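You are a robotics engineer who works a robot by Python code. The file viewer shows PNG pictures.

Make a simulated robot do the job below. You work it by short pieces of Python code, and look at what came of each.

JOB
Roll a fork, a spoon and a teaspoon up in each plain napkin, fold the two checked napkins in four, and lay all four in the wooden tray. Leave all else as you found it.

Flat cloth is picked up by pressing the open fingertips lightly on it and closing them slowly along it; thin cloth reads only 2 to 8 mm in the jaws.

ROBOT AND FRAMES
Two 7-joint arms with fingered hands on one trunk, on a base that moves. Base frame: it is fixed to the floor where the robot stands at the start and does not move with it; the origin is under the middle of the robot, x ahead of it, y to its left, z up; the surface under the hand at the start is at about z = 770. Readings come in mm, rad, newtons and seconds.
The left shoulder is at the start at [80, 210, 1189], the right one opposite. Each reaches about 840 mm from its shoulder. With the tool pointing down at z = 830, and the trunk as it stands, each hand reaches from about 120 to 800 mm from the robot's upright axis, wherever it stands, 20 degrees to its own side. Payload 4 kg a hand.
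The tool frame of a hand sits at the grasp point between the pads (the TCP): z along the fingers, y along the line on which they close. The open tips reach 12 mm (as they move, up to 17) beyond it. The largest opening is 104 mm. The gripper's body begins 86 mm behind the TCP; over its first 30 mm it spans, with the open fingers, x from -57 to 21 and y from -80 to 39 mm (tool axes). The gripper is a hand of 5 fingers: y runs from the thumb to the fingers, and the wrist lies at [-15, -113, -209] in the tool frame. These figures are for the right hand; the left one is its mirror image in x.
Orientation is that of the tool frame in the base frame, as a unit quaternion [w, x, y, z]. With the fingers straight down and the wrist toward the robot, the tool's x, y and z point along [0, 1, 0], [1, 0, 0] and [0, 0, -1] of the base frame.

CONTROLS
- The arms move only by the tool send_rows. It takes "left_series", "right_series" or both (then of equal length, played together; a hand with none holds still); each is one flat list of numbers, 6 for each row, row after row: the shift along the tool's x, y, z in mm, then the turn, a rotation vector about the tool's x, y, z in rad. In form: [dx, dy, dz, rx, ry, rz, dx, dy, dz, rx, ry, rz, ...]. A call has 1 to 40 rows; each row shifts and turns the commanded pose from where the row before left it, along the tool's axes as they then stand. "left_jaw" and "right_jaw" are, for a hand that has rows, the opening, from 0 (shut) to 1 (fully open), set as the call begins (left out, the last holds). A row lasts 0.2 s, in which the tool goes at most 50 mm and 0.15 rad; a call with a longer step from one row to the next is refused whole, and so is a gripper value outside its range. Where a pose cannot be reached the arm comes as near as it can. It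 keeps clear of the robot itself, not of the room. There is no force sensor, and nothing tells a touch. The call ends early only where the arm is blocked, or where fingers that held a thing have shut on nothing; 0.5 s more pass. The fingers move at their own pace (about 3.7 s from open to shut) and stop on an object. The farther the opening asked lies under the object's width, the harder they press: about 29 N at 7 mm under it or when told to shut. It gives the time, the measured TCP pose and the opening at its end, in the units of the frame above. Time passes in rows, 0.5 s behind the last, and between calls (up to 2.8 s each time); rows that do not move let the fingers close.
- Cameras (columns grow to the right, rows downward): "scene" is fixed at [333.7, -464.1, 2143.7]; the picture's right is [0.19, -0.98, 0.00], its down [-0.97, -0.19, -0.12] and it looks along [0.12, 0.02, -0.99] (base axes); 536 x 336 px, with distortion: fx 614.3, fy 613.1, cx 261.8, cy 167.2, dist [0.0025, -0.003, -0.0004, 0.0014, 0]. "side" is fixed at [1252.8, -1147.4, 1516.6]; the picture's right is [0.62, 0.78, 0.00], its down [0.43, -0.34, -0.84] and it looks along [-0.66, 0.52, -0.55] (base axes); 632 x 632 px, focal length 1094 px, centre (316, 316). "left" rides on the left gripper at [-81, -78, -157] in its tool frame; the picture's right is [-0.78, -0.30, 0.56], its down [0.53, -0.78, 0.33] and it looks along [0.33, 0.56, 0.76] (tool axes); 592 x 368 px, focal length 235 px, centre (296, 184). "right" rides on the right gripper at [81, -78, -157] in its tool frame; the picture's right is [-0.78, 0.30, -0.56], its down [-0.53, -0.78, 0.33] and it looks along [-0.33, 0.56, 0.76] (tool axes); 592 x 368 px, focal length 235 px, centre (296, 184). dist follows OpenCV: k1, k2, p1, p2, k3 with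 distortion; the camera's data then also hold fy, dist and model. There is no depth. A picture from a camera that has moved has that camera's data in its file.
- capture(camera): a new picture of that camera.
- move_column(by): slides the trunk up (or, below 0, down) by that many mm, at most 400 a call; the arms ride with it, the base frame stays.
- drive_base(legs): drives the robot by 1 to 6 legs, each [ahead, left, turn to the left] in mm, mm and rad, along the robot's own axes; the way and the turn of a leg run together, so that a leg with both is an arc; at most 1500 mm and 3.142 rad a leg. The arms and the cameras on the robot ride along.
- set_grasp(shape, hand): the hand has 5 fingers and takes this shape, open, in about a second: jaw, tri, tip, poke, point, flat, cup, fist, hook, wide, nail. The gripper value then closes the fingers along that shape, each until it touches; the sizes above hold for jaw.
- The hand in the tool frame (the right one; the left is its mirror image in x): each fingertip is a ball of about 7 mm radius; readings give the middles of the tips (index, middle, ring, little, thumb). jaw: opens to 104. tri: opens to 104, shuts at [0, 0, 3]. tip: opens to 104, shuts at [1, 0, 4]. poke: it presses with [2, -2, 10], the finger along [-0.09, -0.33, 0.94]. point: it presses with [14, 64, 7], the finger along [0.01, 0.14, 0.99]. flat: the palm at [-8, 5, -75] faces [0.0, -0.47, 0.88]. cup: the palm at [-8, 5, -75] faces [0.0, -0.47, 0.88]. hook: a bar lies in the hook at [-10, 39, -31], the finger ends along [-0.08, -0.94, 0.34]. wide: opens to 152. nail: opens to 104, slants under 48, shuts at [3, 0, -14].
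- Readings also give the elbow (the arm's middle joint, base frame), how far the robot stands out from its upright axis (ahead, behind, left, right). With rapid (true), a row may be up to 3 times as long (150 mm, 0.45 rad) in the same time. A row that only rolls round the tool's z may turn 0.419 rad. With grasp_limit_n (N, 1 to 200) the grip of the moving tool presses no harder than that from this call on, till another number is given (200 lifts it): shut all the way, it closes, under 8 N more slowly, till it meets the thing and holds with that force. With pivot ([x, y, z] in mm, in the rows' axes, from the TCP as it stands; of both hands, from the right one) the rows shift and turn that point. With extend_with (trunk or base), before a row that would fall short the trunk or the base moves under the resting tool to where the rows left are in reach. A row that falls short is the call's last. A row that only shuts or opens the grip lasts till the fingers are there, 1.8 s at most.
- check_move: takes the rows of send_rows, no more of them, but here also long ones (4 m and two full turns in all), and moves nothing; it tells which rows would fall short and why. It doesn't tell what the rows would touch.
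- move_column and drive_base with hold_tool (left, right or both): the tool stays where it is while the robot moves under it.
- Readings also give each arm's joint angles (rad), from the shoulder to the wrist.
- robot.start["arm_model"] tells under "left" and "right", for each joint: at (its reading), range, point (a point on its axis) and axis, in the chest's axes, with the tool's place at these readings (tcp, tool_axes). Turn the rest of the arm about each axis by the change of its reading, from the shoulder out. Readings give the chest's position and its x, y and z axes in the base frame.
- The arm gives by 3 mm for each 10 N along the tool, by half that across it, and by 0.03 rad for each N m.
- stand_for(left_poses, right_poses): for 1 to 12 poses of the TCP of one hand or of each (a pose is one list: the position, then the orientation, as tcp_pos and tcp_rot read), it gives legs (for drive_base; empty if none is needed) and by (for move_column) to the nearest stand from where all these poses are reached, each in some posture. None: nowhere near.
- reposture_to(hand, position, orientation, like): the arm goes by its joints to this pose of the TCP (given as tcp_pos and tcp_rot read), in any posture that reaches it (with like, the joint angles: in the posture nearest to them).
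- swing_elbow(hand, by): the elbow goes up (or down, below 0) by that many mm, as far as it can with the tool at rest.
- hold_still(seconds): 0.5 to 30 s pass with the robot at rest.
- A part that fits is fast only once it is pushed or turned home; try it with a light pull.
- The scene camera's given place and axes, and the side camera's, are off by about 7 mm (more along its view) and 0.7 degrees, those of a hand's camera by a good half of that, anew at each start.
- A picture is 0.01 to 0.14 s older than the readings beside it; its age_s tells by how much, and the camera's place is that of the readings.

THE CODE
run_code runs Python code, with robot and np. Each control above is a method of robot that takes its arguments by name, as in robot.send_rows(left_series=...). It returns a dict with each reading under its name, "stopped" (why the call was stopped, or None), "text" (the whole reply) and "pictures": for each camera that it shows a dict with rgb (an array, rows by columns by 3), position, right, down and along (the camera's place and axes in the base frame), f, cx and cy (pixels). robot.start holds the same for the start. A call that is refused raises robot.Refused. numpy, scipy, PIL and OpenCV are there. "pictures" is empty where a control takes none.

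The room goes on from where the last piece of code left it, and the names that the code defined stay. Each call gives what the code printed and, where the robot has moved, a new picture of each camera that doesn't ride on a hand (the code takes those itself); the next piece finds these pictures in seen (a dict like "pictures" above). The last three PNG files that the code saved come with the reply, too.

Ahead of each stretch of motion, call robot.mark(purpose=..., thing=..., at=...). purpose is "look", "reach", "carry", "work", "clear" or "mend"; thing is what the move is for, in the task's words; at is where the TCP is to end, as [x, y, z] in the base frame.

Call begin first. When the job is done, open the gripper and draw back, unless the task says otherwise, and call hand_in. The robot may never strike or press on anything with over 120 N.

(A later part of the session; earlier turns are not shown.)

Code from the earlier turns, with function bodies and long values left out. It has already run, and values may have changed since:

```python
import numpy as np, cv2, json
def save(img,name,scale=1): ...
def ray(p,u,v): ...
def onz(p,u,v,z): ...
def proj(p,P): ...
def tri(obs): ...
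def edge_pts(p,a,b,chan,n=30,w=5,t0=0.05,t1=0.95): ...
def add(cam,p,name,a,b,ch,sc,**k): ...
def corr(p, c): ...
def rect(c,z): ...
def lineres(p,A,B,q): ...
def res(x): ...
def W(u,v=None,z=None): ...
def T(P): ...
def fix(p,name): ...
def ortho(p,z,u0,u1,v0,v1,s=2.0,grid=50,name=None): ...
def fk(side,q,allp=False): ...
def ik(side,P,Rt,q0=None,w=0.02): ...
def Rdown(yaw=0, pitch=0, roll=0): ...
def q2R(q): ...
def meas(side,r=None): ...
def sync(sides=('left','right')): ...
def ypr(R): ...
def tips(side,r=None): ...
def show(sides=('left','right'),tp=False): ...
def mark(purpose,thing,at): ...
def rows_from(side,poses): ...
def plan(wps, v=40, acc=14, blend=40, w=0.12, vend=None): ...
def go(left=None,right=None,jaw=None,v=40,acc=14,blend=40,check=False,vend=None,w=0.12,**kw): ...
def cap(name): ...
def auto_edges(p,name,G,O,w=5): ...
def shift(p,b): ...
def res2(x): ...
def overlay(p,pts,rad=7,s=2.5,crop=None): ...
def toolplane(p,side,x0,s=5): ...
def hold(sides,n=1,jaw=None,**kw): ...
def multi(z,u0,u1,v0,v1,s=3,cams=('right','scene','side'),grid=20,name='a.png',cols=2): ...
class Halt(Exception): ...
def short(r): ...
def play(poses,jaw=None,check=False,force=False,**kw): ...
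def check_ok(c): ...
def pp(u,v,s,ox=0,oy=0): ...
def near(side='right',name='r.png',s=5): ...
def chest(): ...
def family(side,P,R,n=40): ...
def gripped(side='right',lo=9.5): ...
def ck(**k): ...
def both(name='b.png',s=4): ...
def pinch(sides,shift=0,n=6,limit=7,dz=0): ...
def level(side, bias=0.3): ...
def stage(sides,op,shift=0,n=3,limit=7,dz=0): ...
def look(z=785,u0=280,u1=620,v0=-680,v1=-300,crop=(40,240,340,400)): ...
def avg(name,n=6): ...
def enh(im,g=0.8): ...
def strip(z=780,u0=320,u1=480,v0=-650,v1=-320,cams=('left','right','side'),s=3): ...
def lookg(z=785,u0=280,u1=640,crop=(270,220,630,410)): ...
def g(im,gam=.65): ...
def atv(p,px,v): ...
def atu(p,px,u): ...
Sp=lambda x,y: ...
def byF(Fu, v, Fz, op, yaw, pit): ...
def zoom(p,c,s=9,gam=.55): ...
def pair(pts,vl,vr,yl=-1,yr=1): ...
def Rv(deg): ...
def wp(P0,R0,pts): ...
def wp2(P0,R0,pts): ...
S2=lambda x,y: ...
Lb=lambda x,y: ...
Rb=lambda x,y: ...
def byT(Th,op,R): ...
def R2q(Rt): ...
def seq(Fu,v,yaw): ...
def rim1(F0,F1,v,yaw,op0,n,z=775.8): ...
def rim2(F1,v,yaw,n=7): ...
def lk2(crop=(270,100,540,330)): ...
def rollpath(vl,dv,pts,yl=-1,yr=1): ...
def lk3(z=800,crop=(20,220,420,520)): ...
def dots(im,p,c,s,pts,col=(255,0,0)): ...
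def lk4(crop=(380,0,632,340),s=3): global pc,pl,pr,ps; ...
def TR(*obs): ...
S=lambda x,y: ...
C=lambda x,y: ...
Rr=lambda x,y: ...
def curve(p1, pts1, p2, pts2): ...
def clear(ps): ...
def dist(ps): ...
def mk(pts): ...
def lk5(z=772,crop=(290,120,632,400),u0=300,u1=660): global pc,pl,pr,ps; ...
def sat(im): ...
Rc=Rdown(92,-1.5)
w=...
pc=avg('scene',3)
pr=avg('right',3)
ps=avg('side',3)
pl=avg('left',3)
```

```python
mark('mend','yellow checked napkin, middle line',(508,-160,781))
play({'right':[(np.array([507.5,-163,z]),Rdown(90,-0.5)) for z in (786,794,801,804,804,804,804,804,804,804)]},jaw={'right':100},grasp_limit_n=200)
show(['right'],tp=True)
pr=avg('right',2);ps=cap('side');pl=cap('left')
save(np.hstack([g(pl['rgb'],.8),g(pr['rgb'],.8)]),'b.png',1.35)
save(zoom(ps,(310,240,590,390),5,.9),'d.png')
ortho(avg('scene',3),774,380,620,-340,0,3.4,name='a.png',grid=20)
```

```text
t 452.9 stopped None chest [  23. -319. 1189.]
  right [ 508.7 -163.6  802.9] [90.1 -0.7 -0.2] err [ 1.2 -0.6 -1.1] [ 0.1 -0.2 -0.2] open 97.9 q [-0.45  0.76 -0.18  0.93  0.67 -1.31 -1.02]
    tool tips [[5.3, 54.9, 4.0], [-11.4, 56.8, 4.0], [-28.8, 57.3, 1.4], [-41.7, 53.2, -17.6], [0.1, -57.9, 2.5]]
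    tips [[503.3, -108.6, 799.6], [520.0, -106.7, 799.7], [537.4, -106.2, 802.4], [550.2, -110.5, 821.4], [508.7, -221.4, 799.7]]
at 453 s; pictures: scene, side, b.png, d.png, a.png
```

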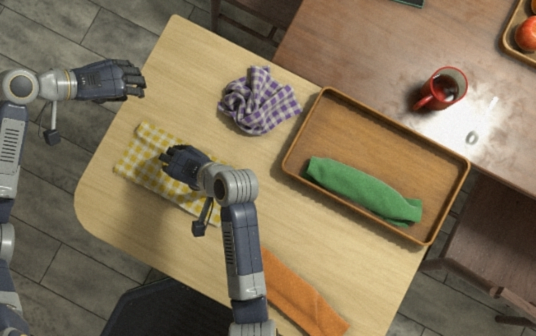

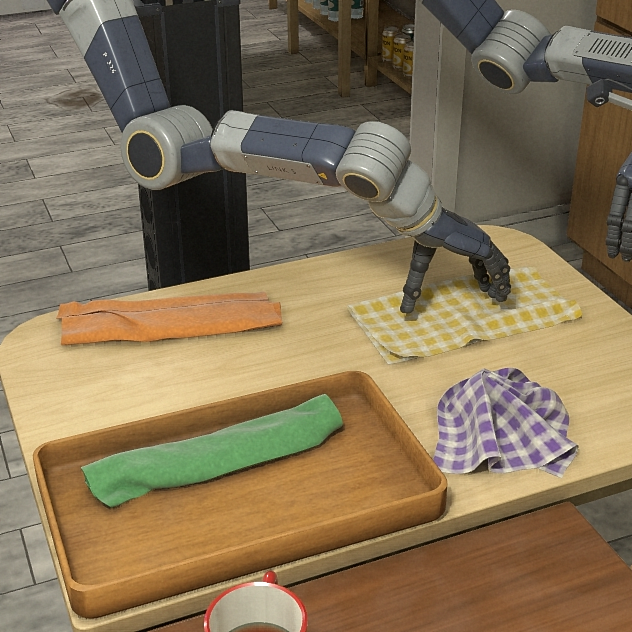

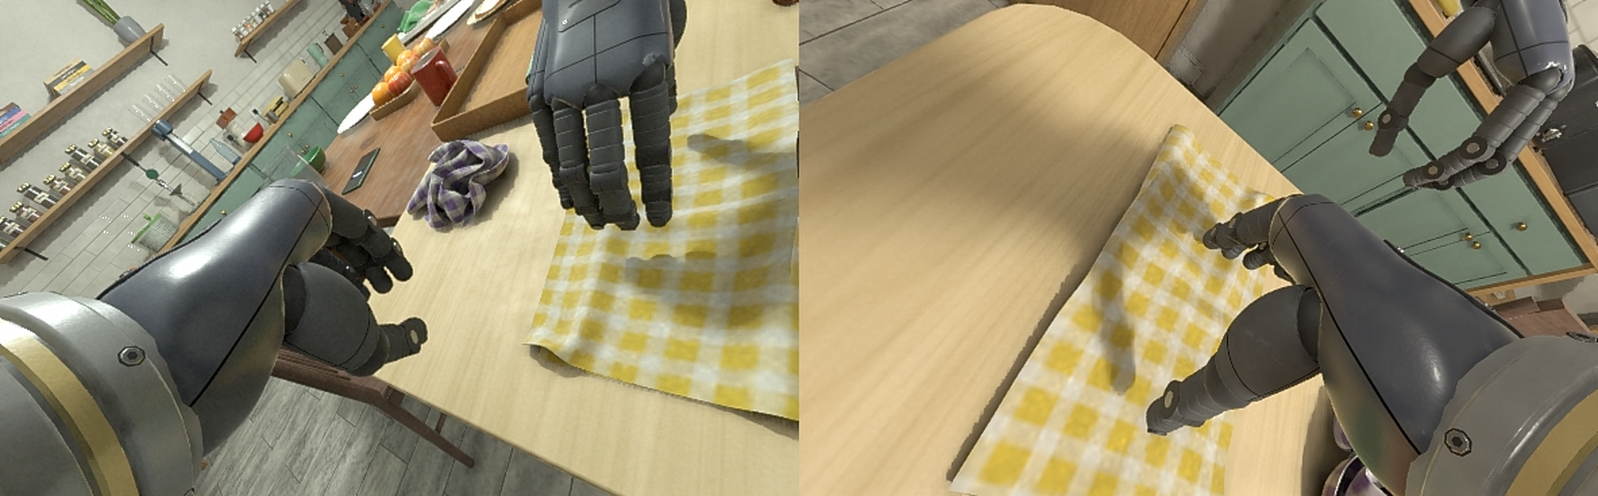

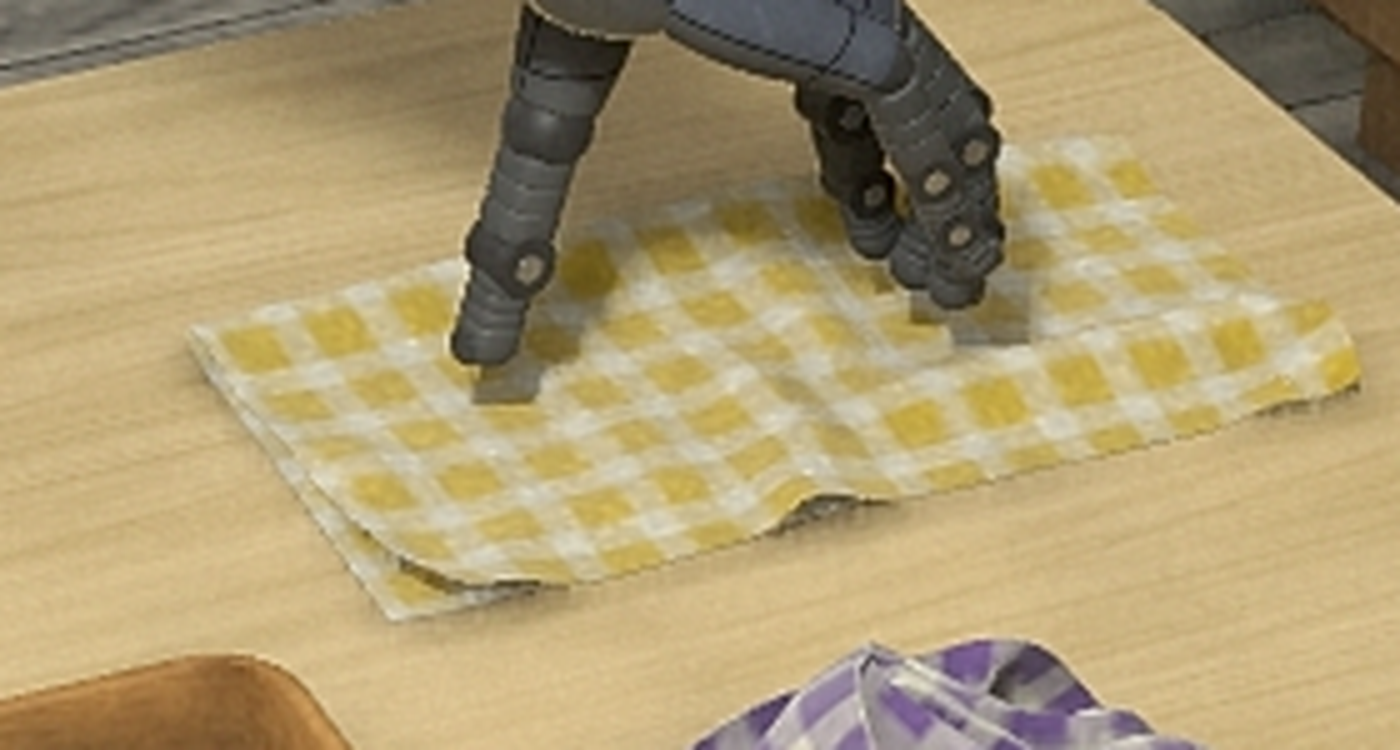

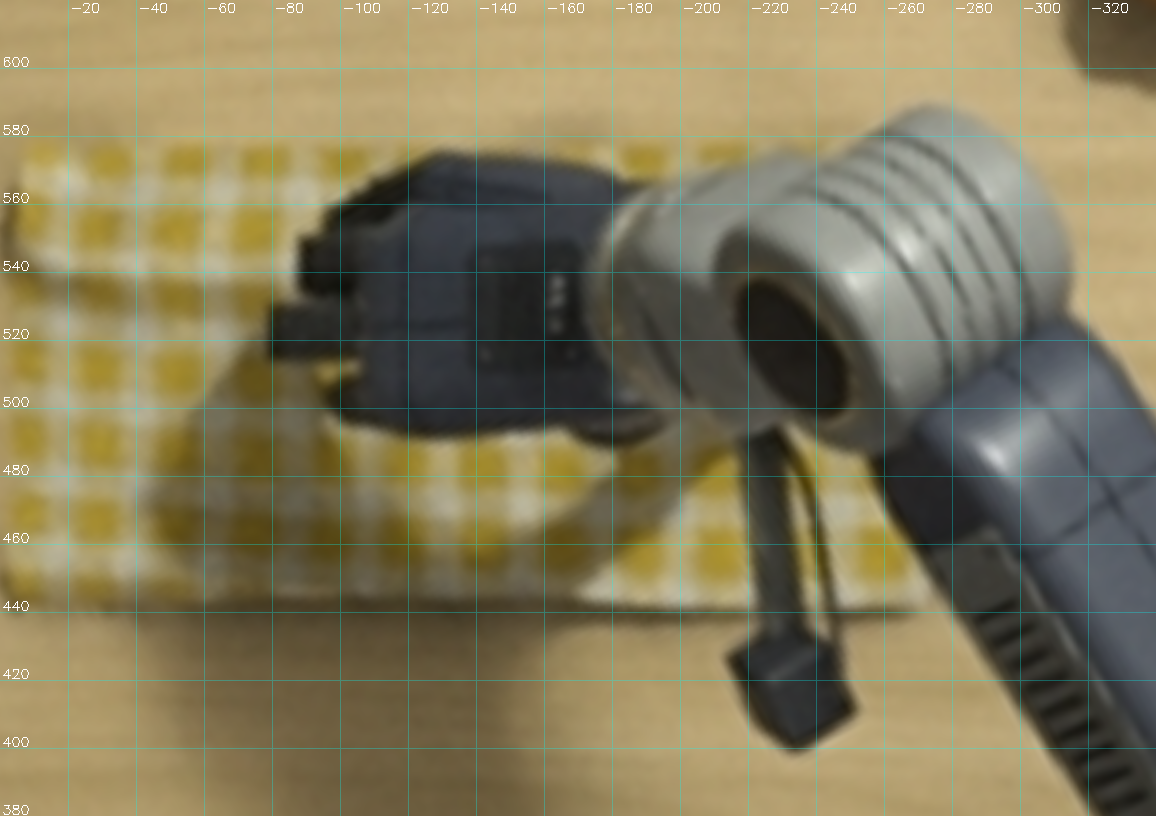

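```python
for px in [(188,330),(393,620),(1360,385)]:
    print(T(onz(ps,*pp(*px,5,310,240),771)).round(0))
print(T(onz(pr,*pp(951-0,488,1.35,-592),775)).round(0),T(onz(pr,*pp(1172,126,1.35,-592),779)).round(0))
Rc=Rdown(90,-0.5);vc=-136.5
go(right=[((509,vc,800),Rc),((509,vc,780.5),Rc)],v=14,acc=8,blend=8)
show(['right'],tp=True)
mark('work','yellow checked napkin: second fold',(509,vc,930))
hold(['right'],8,jaw={'right':56},grasp_limit_n=10)
show(['right'],tp=True)
pr=cap('right');ps=cap('side');pl=cap('left')
save(np.hstack([g(pl['rgb'],.8),g(pr['rgb'],.8)]),'b.png',1.35)
save(zoom(ps,(330,240,610,390),5,.9),'d.png')
```

```text
[ 437. -269.  771.]
[ 573. -276.  771.]
[574.  -7. 771.]
[ 443. -272.  775.] [441. -15. 779.]
t 454.2 stopped None chest [  23. -319. 1189.]
  right [ 510.6 -136.4  781.8] [90.1 -0.9 -0.5] err [1.6 0.1 1.3] [ 0.1 -0.4 -0.5] open 97.8 q [-0.5   0.81 -0.17  0.78  0.68 -1.2  -1.05]
    tool tips [[5.3, 54.9, 4.0], [-11.2, 57.5, 3.9], [-28.8, 57.3, 1.4], [-41.7, 53.2, -17.6], [0.1, -57.9, 2.5]]
    tips [[505.2, -81.5, 778.6], [521.7, -78.9, 778.9], [539.3, -79.1, 781.5], [552.1, -83.4, 800.5], [510.7, -194.3, 778.4]]
t 456.9 stopped None chest [  23. -319. 1189.]
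  right [ 511.1 -136.   782.8] [90.1 -0.6 -0.1] err [2.1 0.5 2.3] [ 0.1 -0.1 -0.1] open 35.2 q [-0.5   0.82 -0.17  0.76  0.68 -1.21 -1.05]
    tool tips [[6.3, 24.9, 3.8], [-10.6, 25.5, 4.1], [-27.9, 20.7, 1.2], [-41.3, 22.5, -12.0], [0.0, -23.6, 1.2]]
    tips [[504.8, -111.1, 779.2], [521.7, -110.4, 779.0], [539.0, -115.2, 781.9], [552.3, -113.5, 795.1], [511.2, -159.6, 781.4]]
at 457 s; pictures: scene, side, b.png, d.png
```

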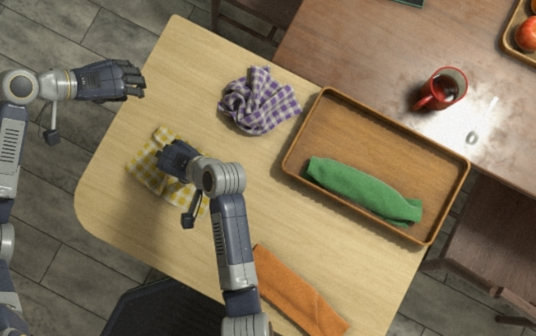

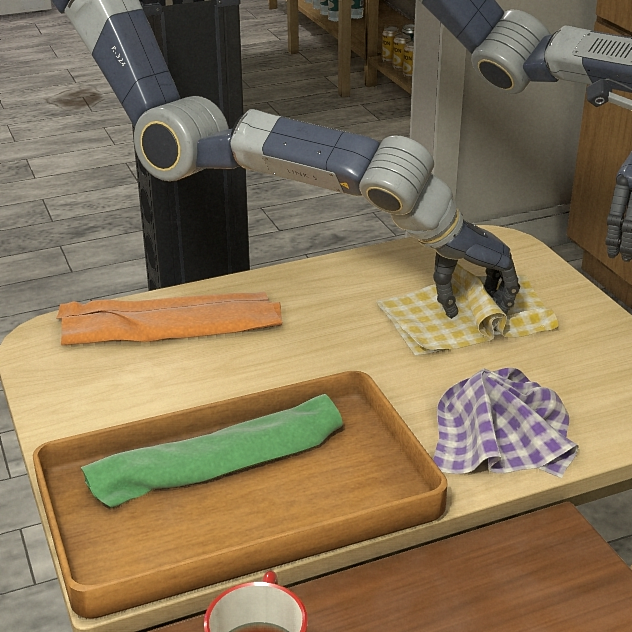

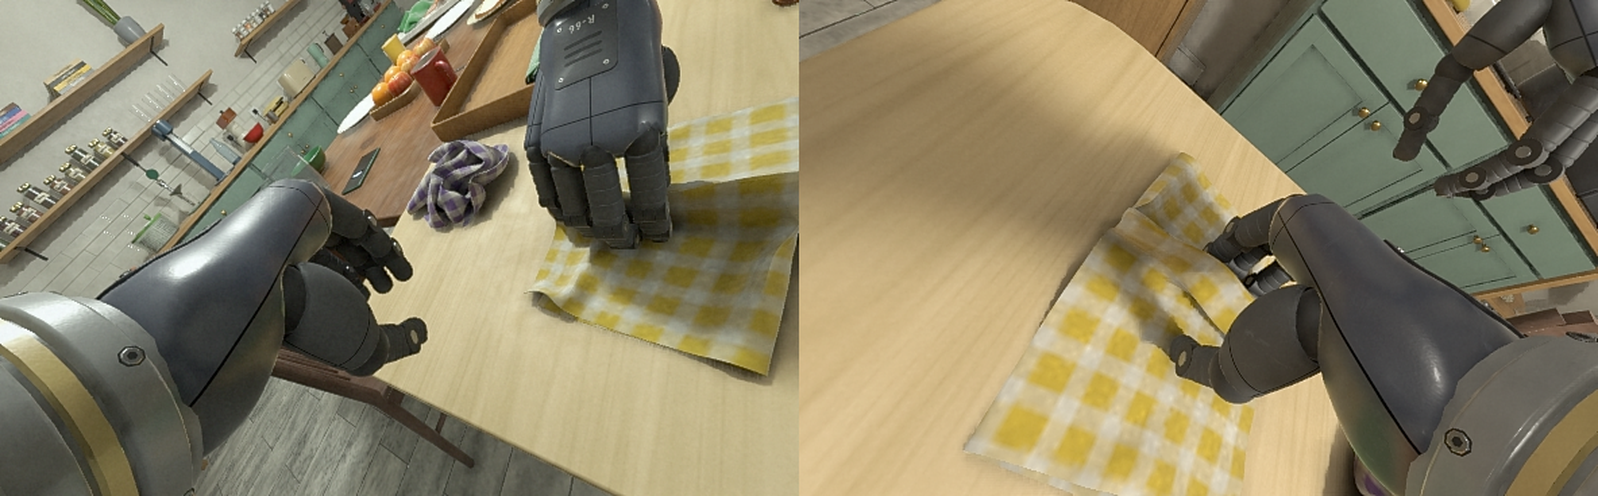

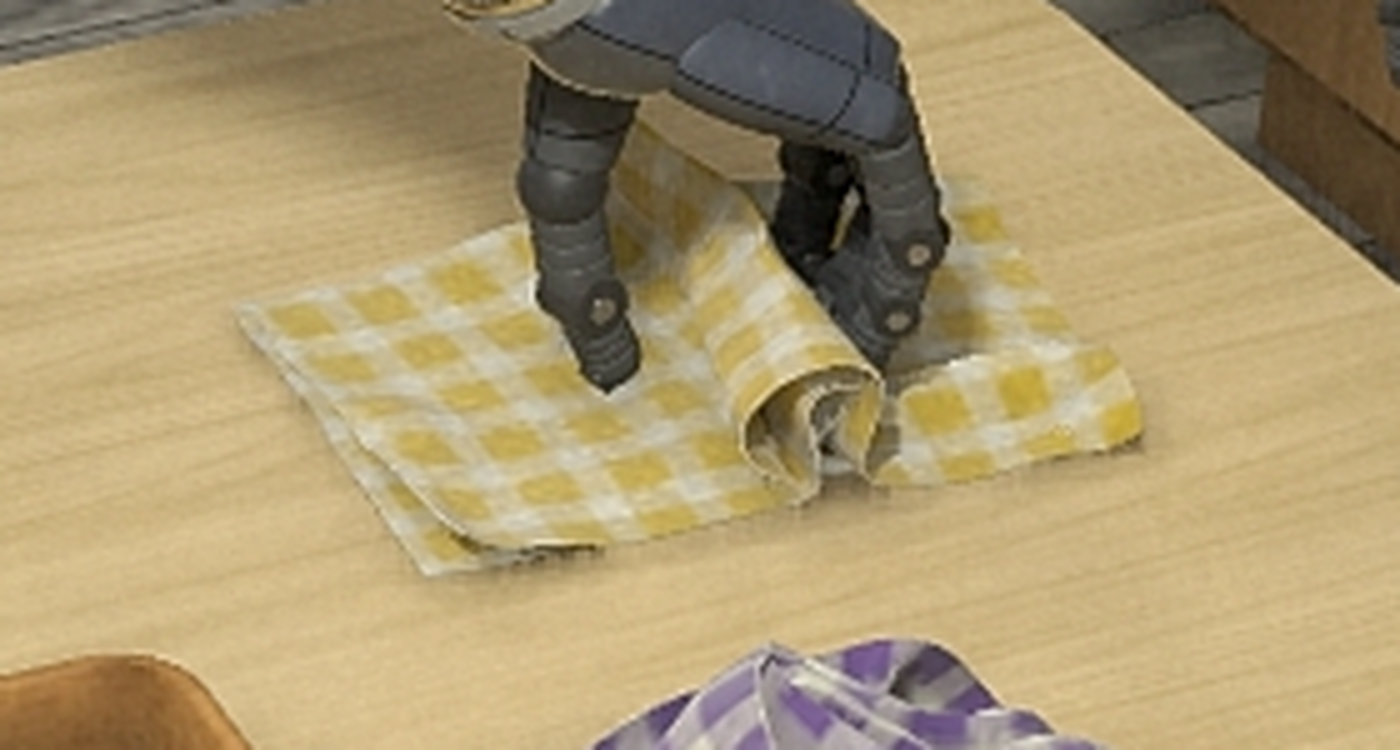

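```python
play({'right':[(np.array([509,vc,780.5+0.3*k]),Rc) for k in range(1,7)]},jaw={'right':0},grasp_limit_n=12)
show(['right'],tp=True)
ps=cap('side');A_=zoom(ps,(360,240,590,390),3,.9)
go(right=[((509,vc,830),Rc)],v=12,acc=6)
show(['right'])
pr=cap('right');ps=cap('side');pl=cap('left')
save(np.hstack([g(pl['rgb'],.8),g(pr['rgb'],.8)]),'b.png',1.35)
save(np.hstack([A_,zoom(ps,(360,220,590,370),3,.9)]),'d.png')
```

```text
t 458.8 stopped None chest [  23. -319. 1189.]
  right [ 510.1 -137.1  782. ] [90.1 -0.6  0.1] err [ 1.1 -0.6 -0.3] [ 0.1 -0.1  0.1] open 16.7 q [-0.5   0.82 -0.17  0.77  0.68 -1.21 -1.04]
    tool tips [[6.7, 13.1, 3.1], [-10.9, 12.9, 1.7], [-27.5, 10.8, 0.9], [-43.0, 12.8, -12.5], [1.8, -3.3, -0.4]]
    tips [[503.3, -124.0, 779.0], [521.0, -124.2, 780.4], [537.6, -126.3, 781.2], [553.1, -124.4, 794.6], [508.3, -140.4, 782.4]]
t 460.3 stopped None chest [  23. -319. 1189.]
  right [ 510.4 -137.2  829.2] [90.1 -0.5  0.1] err [ 1.4 -0.7 -0.8] [0.1 0.  0.1] open 10.7 q [-0.49  0.84 -0.18  0.88  0.66 -1.32 -0.96]
at 461 s; pictures: scene, side, b.png, d.png
```

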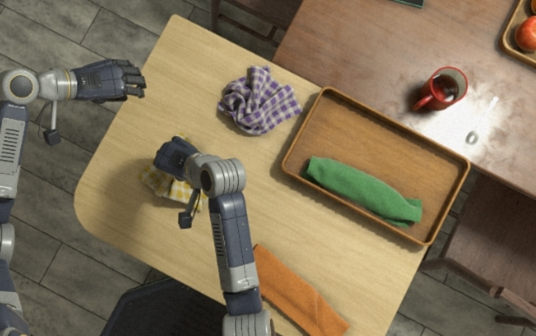

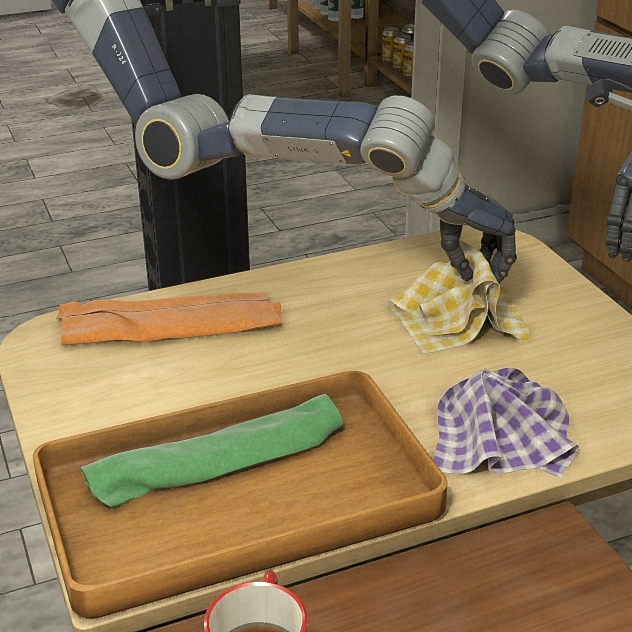

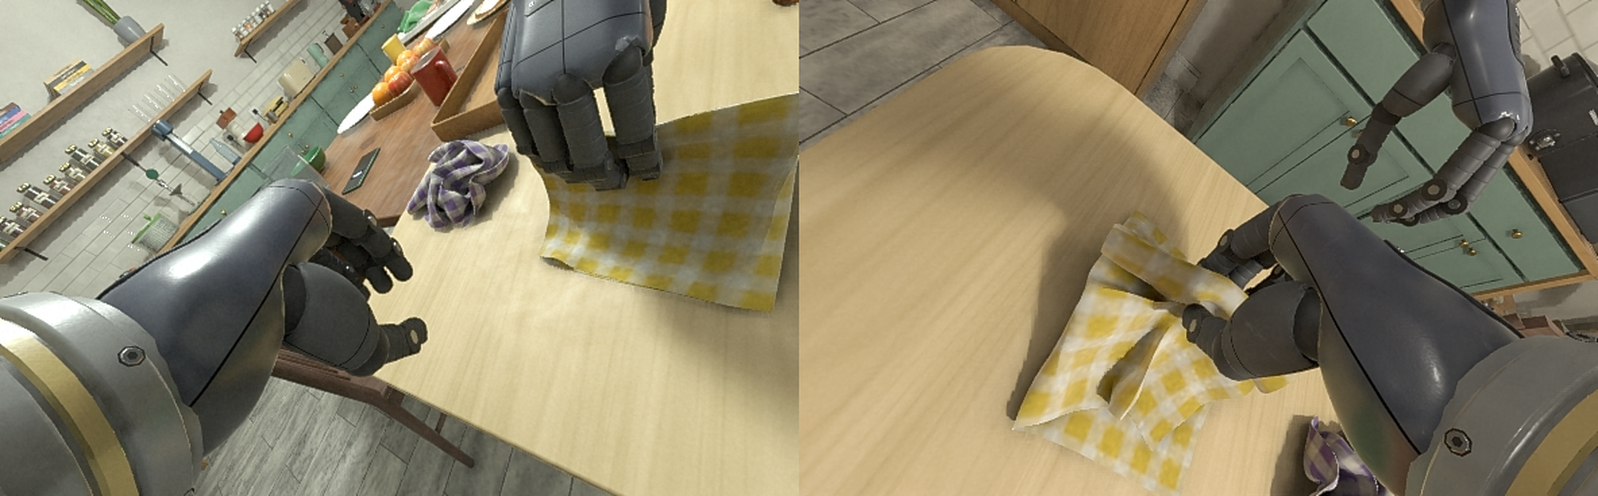

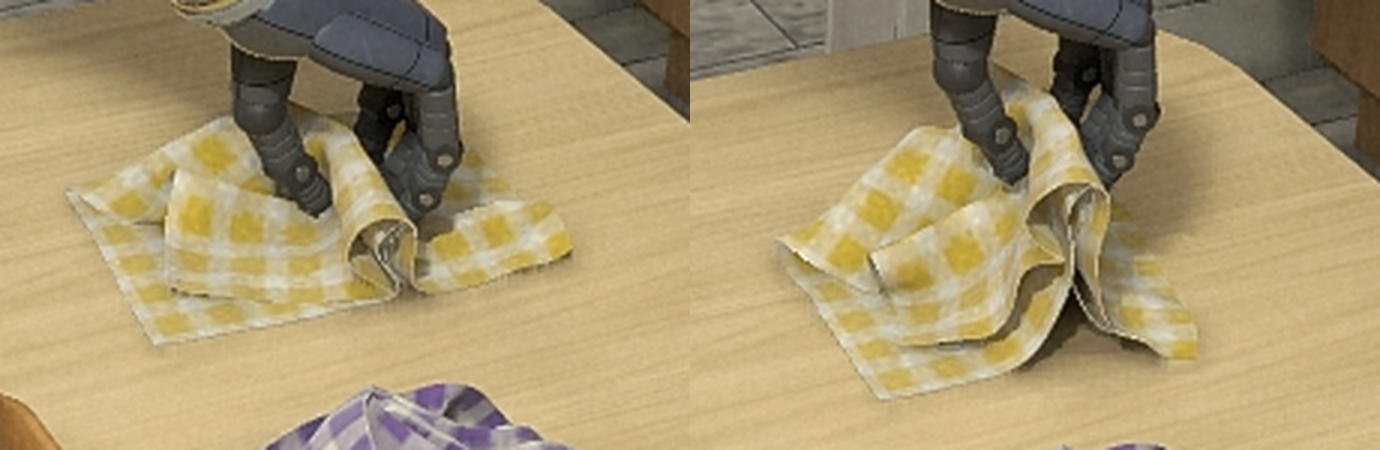

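```python
mark('mend','yellow checked napkin: second fold',(509,vc,781))
go(right=[((509,vc,780.8),Rc)],v=12,acc=6)
ps=cap('side');A_=zoom(ps,(360,240,590,390),3,.9)
play({'right':[(np.array([509,vc-0.8*k,780.8]),Rc) for k in range(1,5)]},jaw={'right':44},grasp_limit_n=200)
show(['right'],tp=True)
pr=cap('right');ps=cap('side');pl=cap('left')
save(np.hstack([g(pl['rgb'],.8),g(pr['rgb'],.8)]),'b.png',1.35)
save(zoom(ps,(330,240,610,390),5,.9),'d.png')
save(A_,'a.png')
```

```text
t 464.3 stopped None chest [  23. -319. 1189.]
  right [ 510.7 -139.   781.9] [90.1 -0.8 -0.1] err [1.7 0.7 1.1] [ 0.1 -0.3 -0.1] open 32.2 q [-0.5   0.81 -0.17  0.78  0.68 -1.21 -1.05]
    tool tips [[6.5, 22.3, 3.2], [-10.5, 23.8, 3.0], [-28.1, 21.7, 1.6], [-42.6, 23.2, -12.4], [0.9, -16.3, 1.3]]
    tips [[504.2, -116.7, 779.0], [521.2, -115.2, 779.3], [538.8, -117.2, 780.7], [553.3, -115.9, 794.7], [509.9, -155.3, 780.4]]
at 464 s; pictures: scene, side, b.png, d.png, a.png
```

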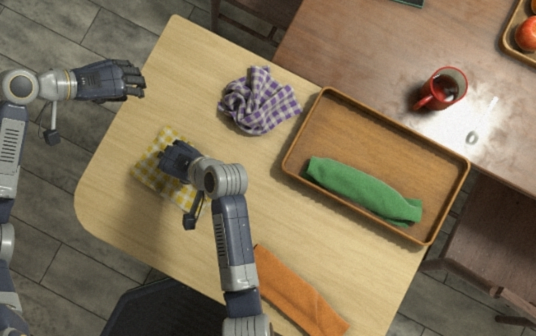

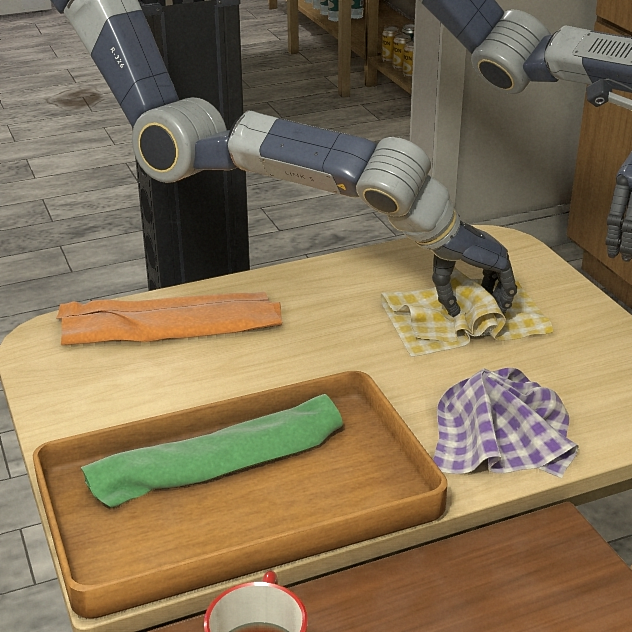

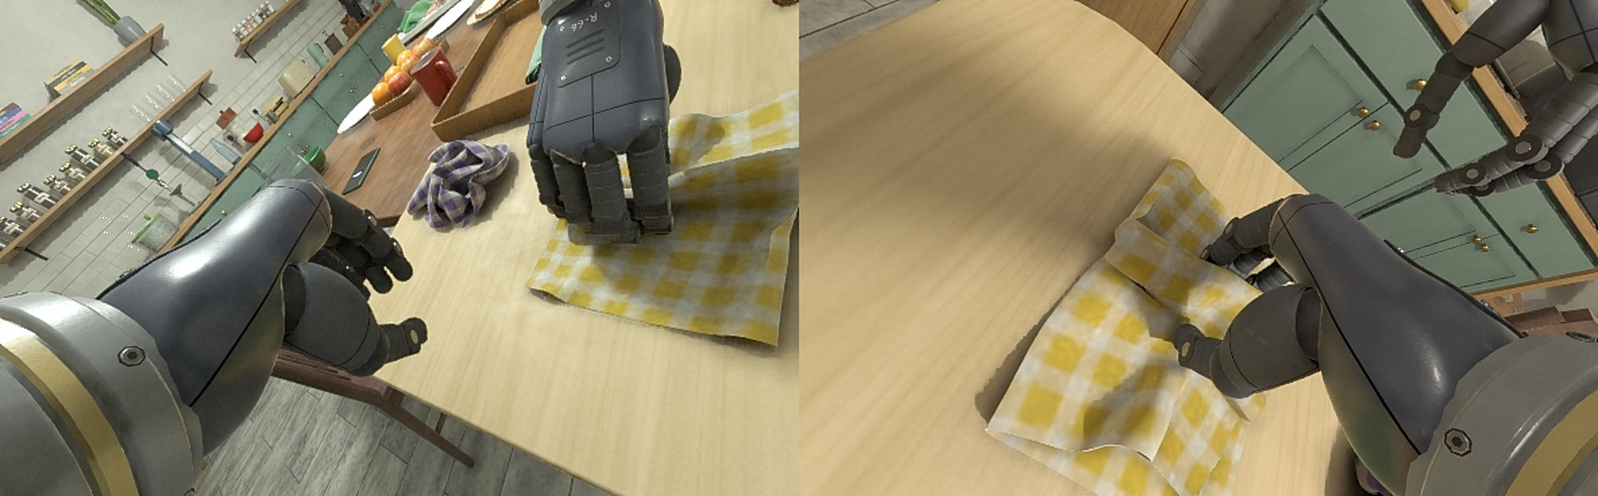

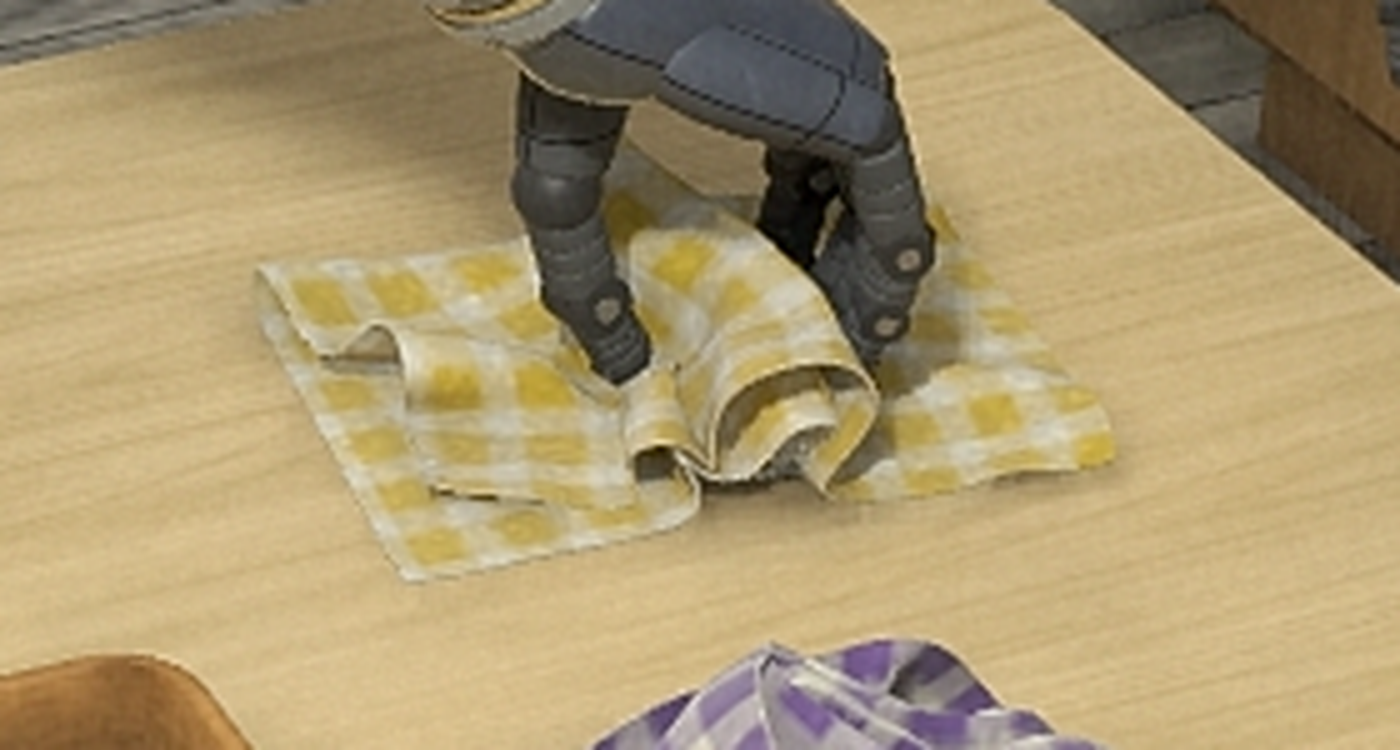

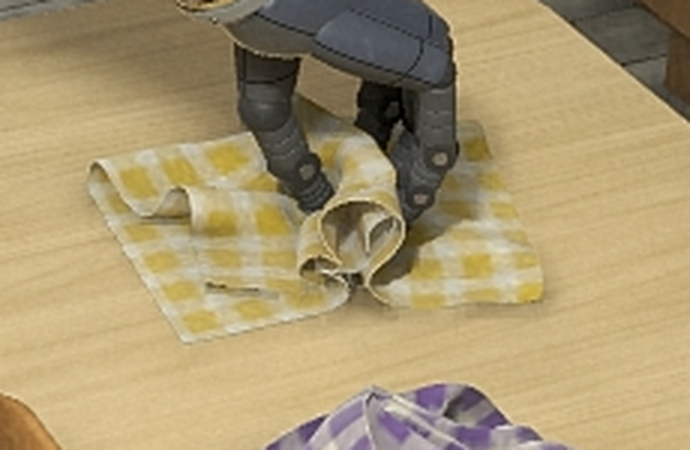

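```python
play({'right':[(np.array([509,-140-0.8*k,782.3]),Rc) for k in range(1,10)]},jaw={'right':100})
go(right=[((505,-150,812),Rc),((470,-260,870),Rdown(45,-5))],v=30,blend=20,w=0.13,jaw={'right':30})
show(['right'])
pr=avg('right',2);ps=avg('side',2);pl=avg('left',2)
save(np.hstack([g(pl['rgb'],.8),g(pr['rgb'],.8)]),'b.png',1.35)
save(zoom(ps,(330,240,610,390),5,.9),'d.png')
ortho(avg('scene',3),776,380,620,-310,30,3.4,name='a.png',grid=20)
```

```text
STOPPED stopped in row 8 (right hand): the held thing left the tool; the commanded pose is now the measured one []
t 468.6 stopped stopped in row 8 (right hand): the held thing left the tool; the commanded pose is now the measured one chest [  23. -320. 1189.]
  left [600.1  14.5 880.2] [-50.  -20.3  -0.3] err [ 0.1 -0.5  0.2] [ 0.  -0.3 -0.3] open 24.2 q [ 0.98  0.88 -0.83  1.02  1.54 -1.31 -1.25]
  right [ 477.8 -237.2  857.2] [54.5 -4.5 -0. ] err [  7.8  22.8 -12.8] [ 9.5  0.5 -0. ] open 27.1 q [-0.41  0.4  -0.13  1.63  0.31 -1.36 -0.35]
Traceback (most recent call last):
  File "code188", line 3, in <module>
    go(right=[((505,-150,812),Rc),((470,-260,870),Rdown(45,-5))],v=30,blend=20,w=0.13,jaw={'right':30})
    ~~^^^^^^^^^^^^^^^^^^^^^^^^^^^^^^^^^^^^^^^^^^^^^^^^^^^^^^^^^^^^^^^^^^^^^^^^^^^^^^^^^^^^^^^^^^^^^^^^^
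  File "code7", line 69, in go
    return play(plan(wps,v,acc,blend,w,vend),jaw,check,**kw)
  File "code15", line 17, in play
    print('STOPPED',r['stopped'],short(r));show();raise Halt('run')
                                                  ^^^^^^^^^^^^^^^^^
Halt: run
at 469 s; pictures: scene, side
```

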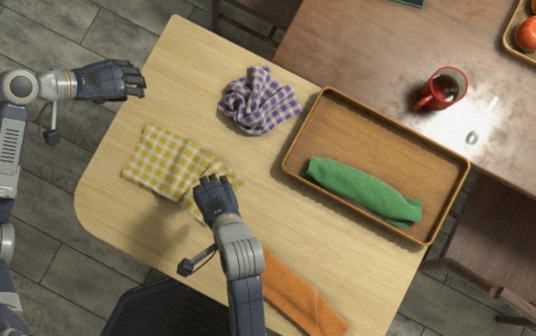

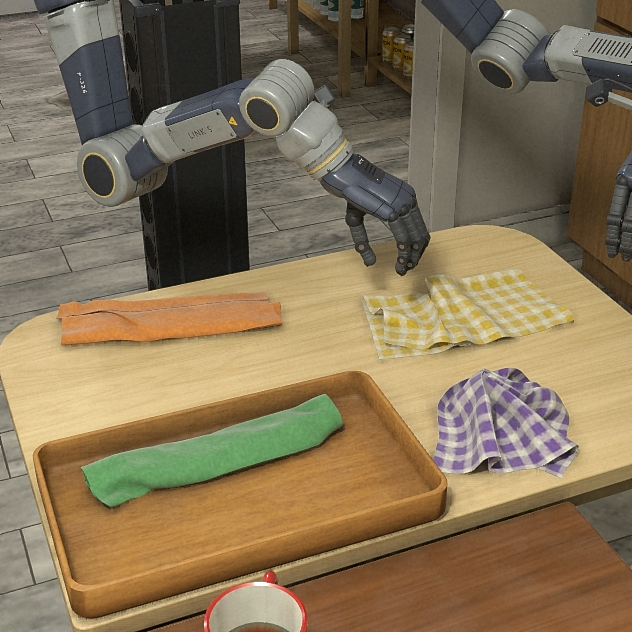

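```python
sync(['right']);show()
pl=cap('left');pr=cap('right');ps=avg('side',3);pc=avg('scene',4)
ortho(pc,774,280,860,-720,70,1.7,name='a.png',grid=50)
save(np.hstack([g(pl['rgb'],.75),g(pr['rgb'],.75)]),'b.png',1.35)
save(zoom(ps,(0,60,632,520),2,.9),'d.png')
```

```text
t 468.6 stopped stopped in row 8 (right hand): the held thing left the tool; the commanded pose is now the measured one chest [  23. -320. 1189.]
  left [600.1  14.5 880.2] [-50.  -20.3  -0.3] err [ 0.1 -0.5  0.2] [ 0.  -0.3 -0.3] open 24.2 q [ 0.98  0.88 -0.83  1.02  1.54 -1.31 -1.25]
  right [ 477.8 -237.2  857.2] [54.5 -4.5 -0. ] err [0. 0. 0.] [0. 0. 0.] open 27.1 q [-0.41  0.4  -0.13  1.63  0.31 -1.36 -0.35]
at 469 s; pictures: a.png, b.png, d.png
```

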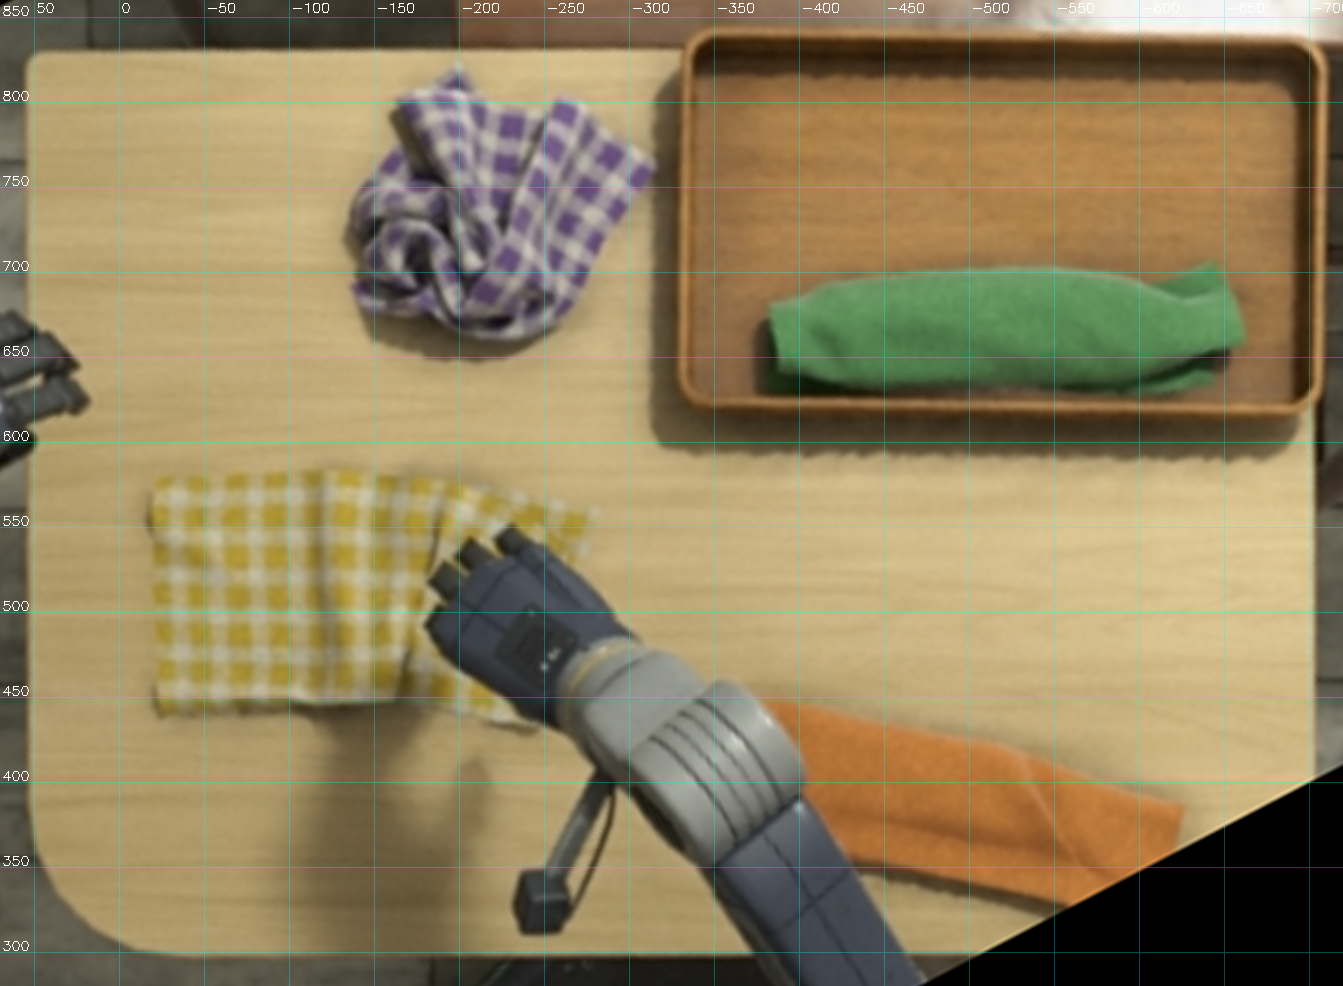

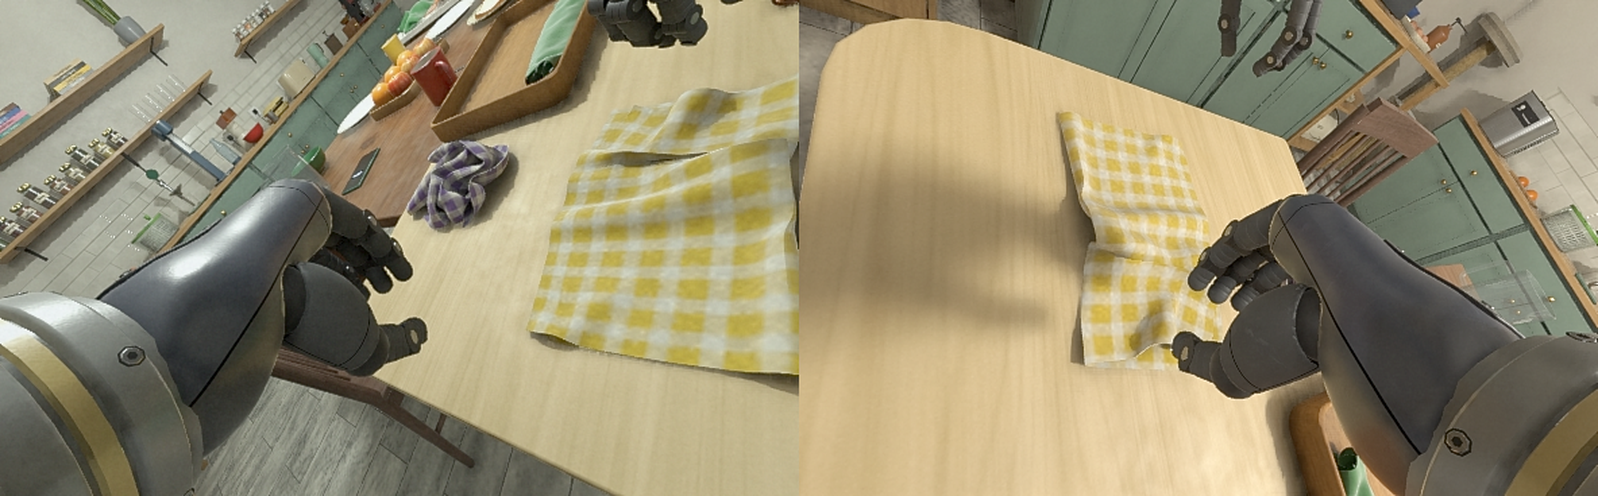

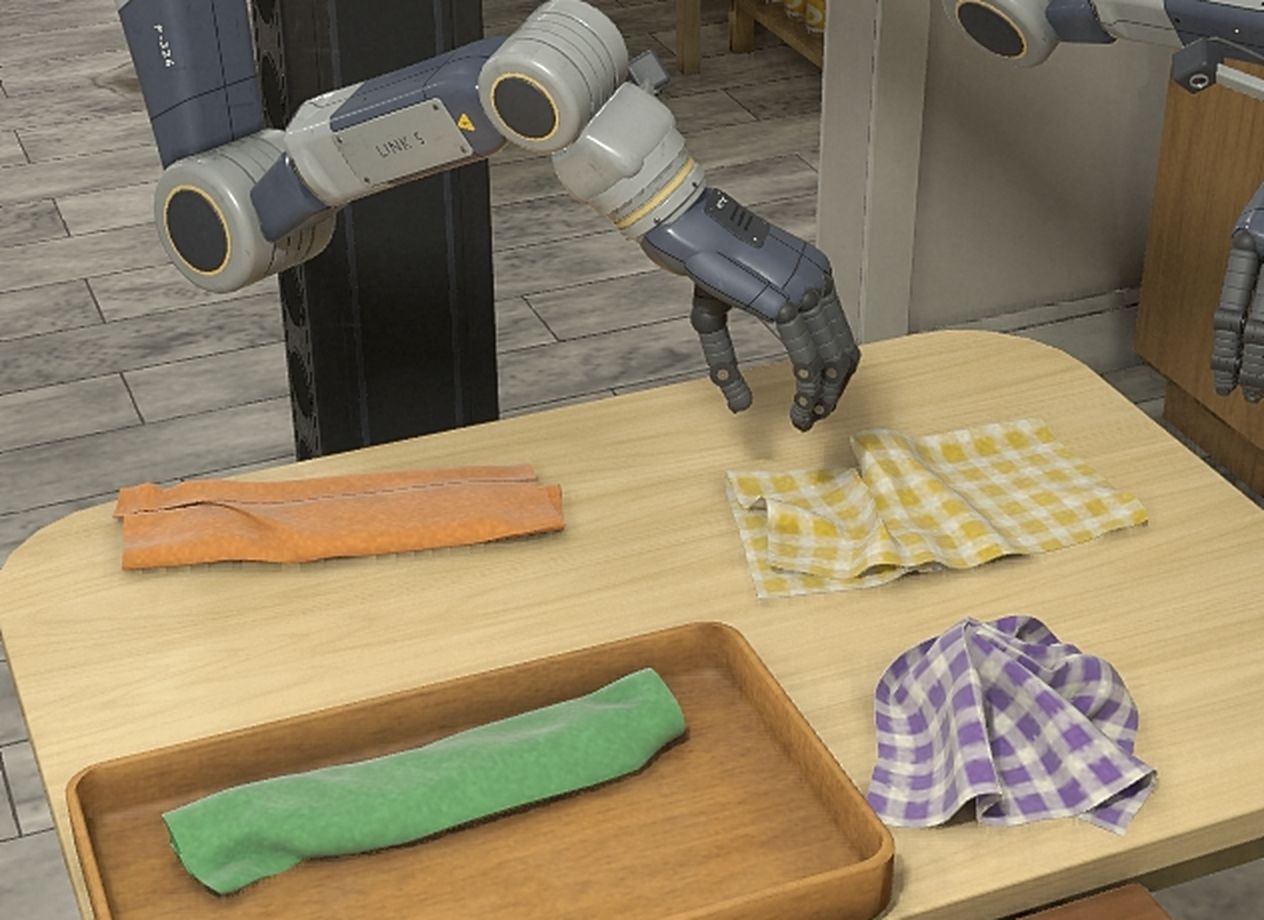

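```python
pl=avg('left',4);pr=avg('right',4)
save(zoom(pl,(380,50,592,300),4,.9),'a.png')
save(zoom(pr,(170,70,340,290),5,.9),'b.png')
save(zoom(ps,(350,255,590,370),6,.95),'d.png')
```

```text
at 469 s; pictures: a.png, b.png, d.png
```

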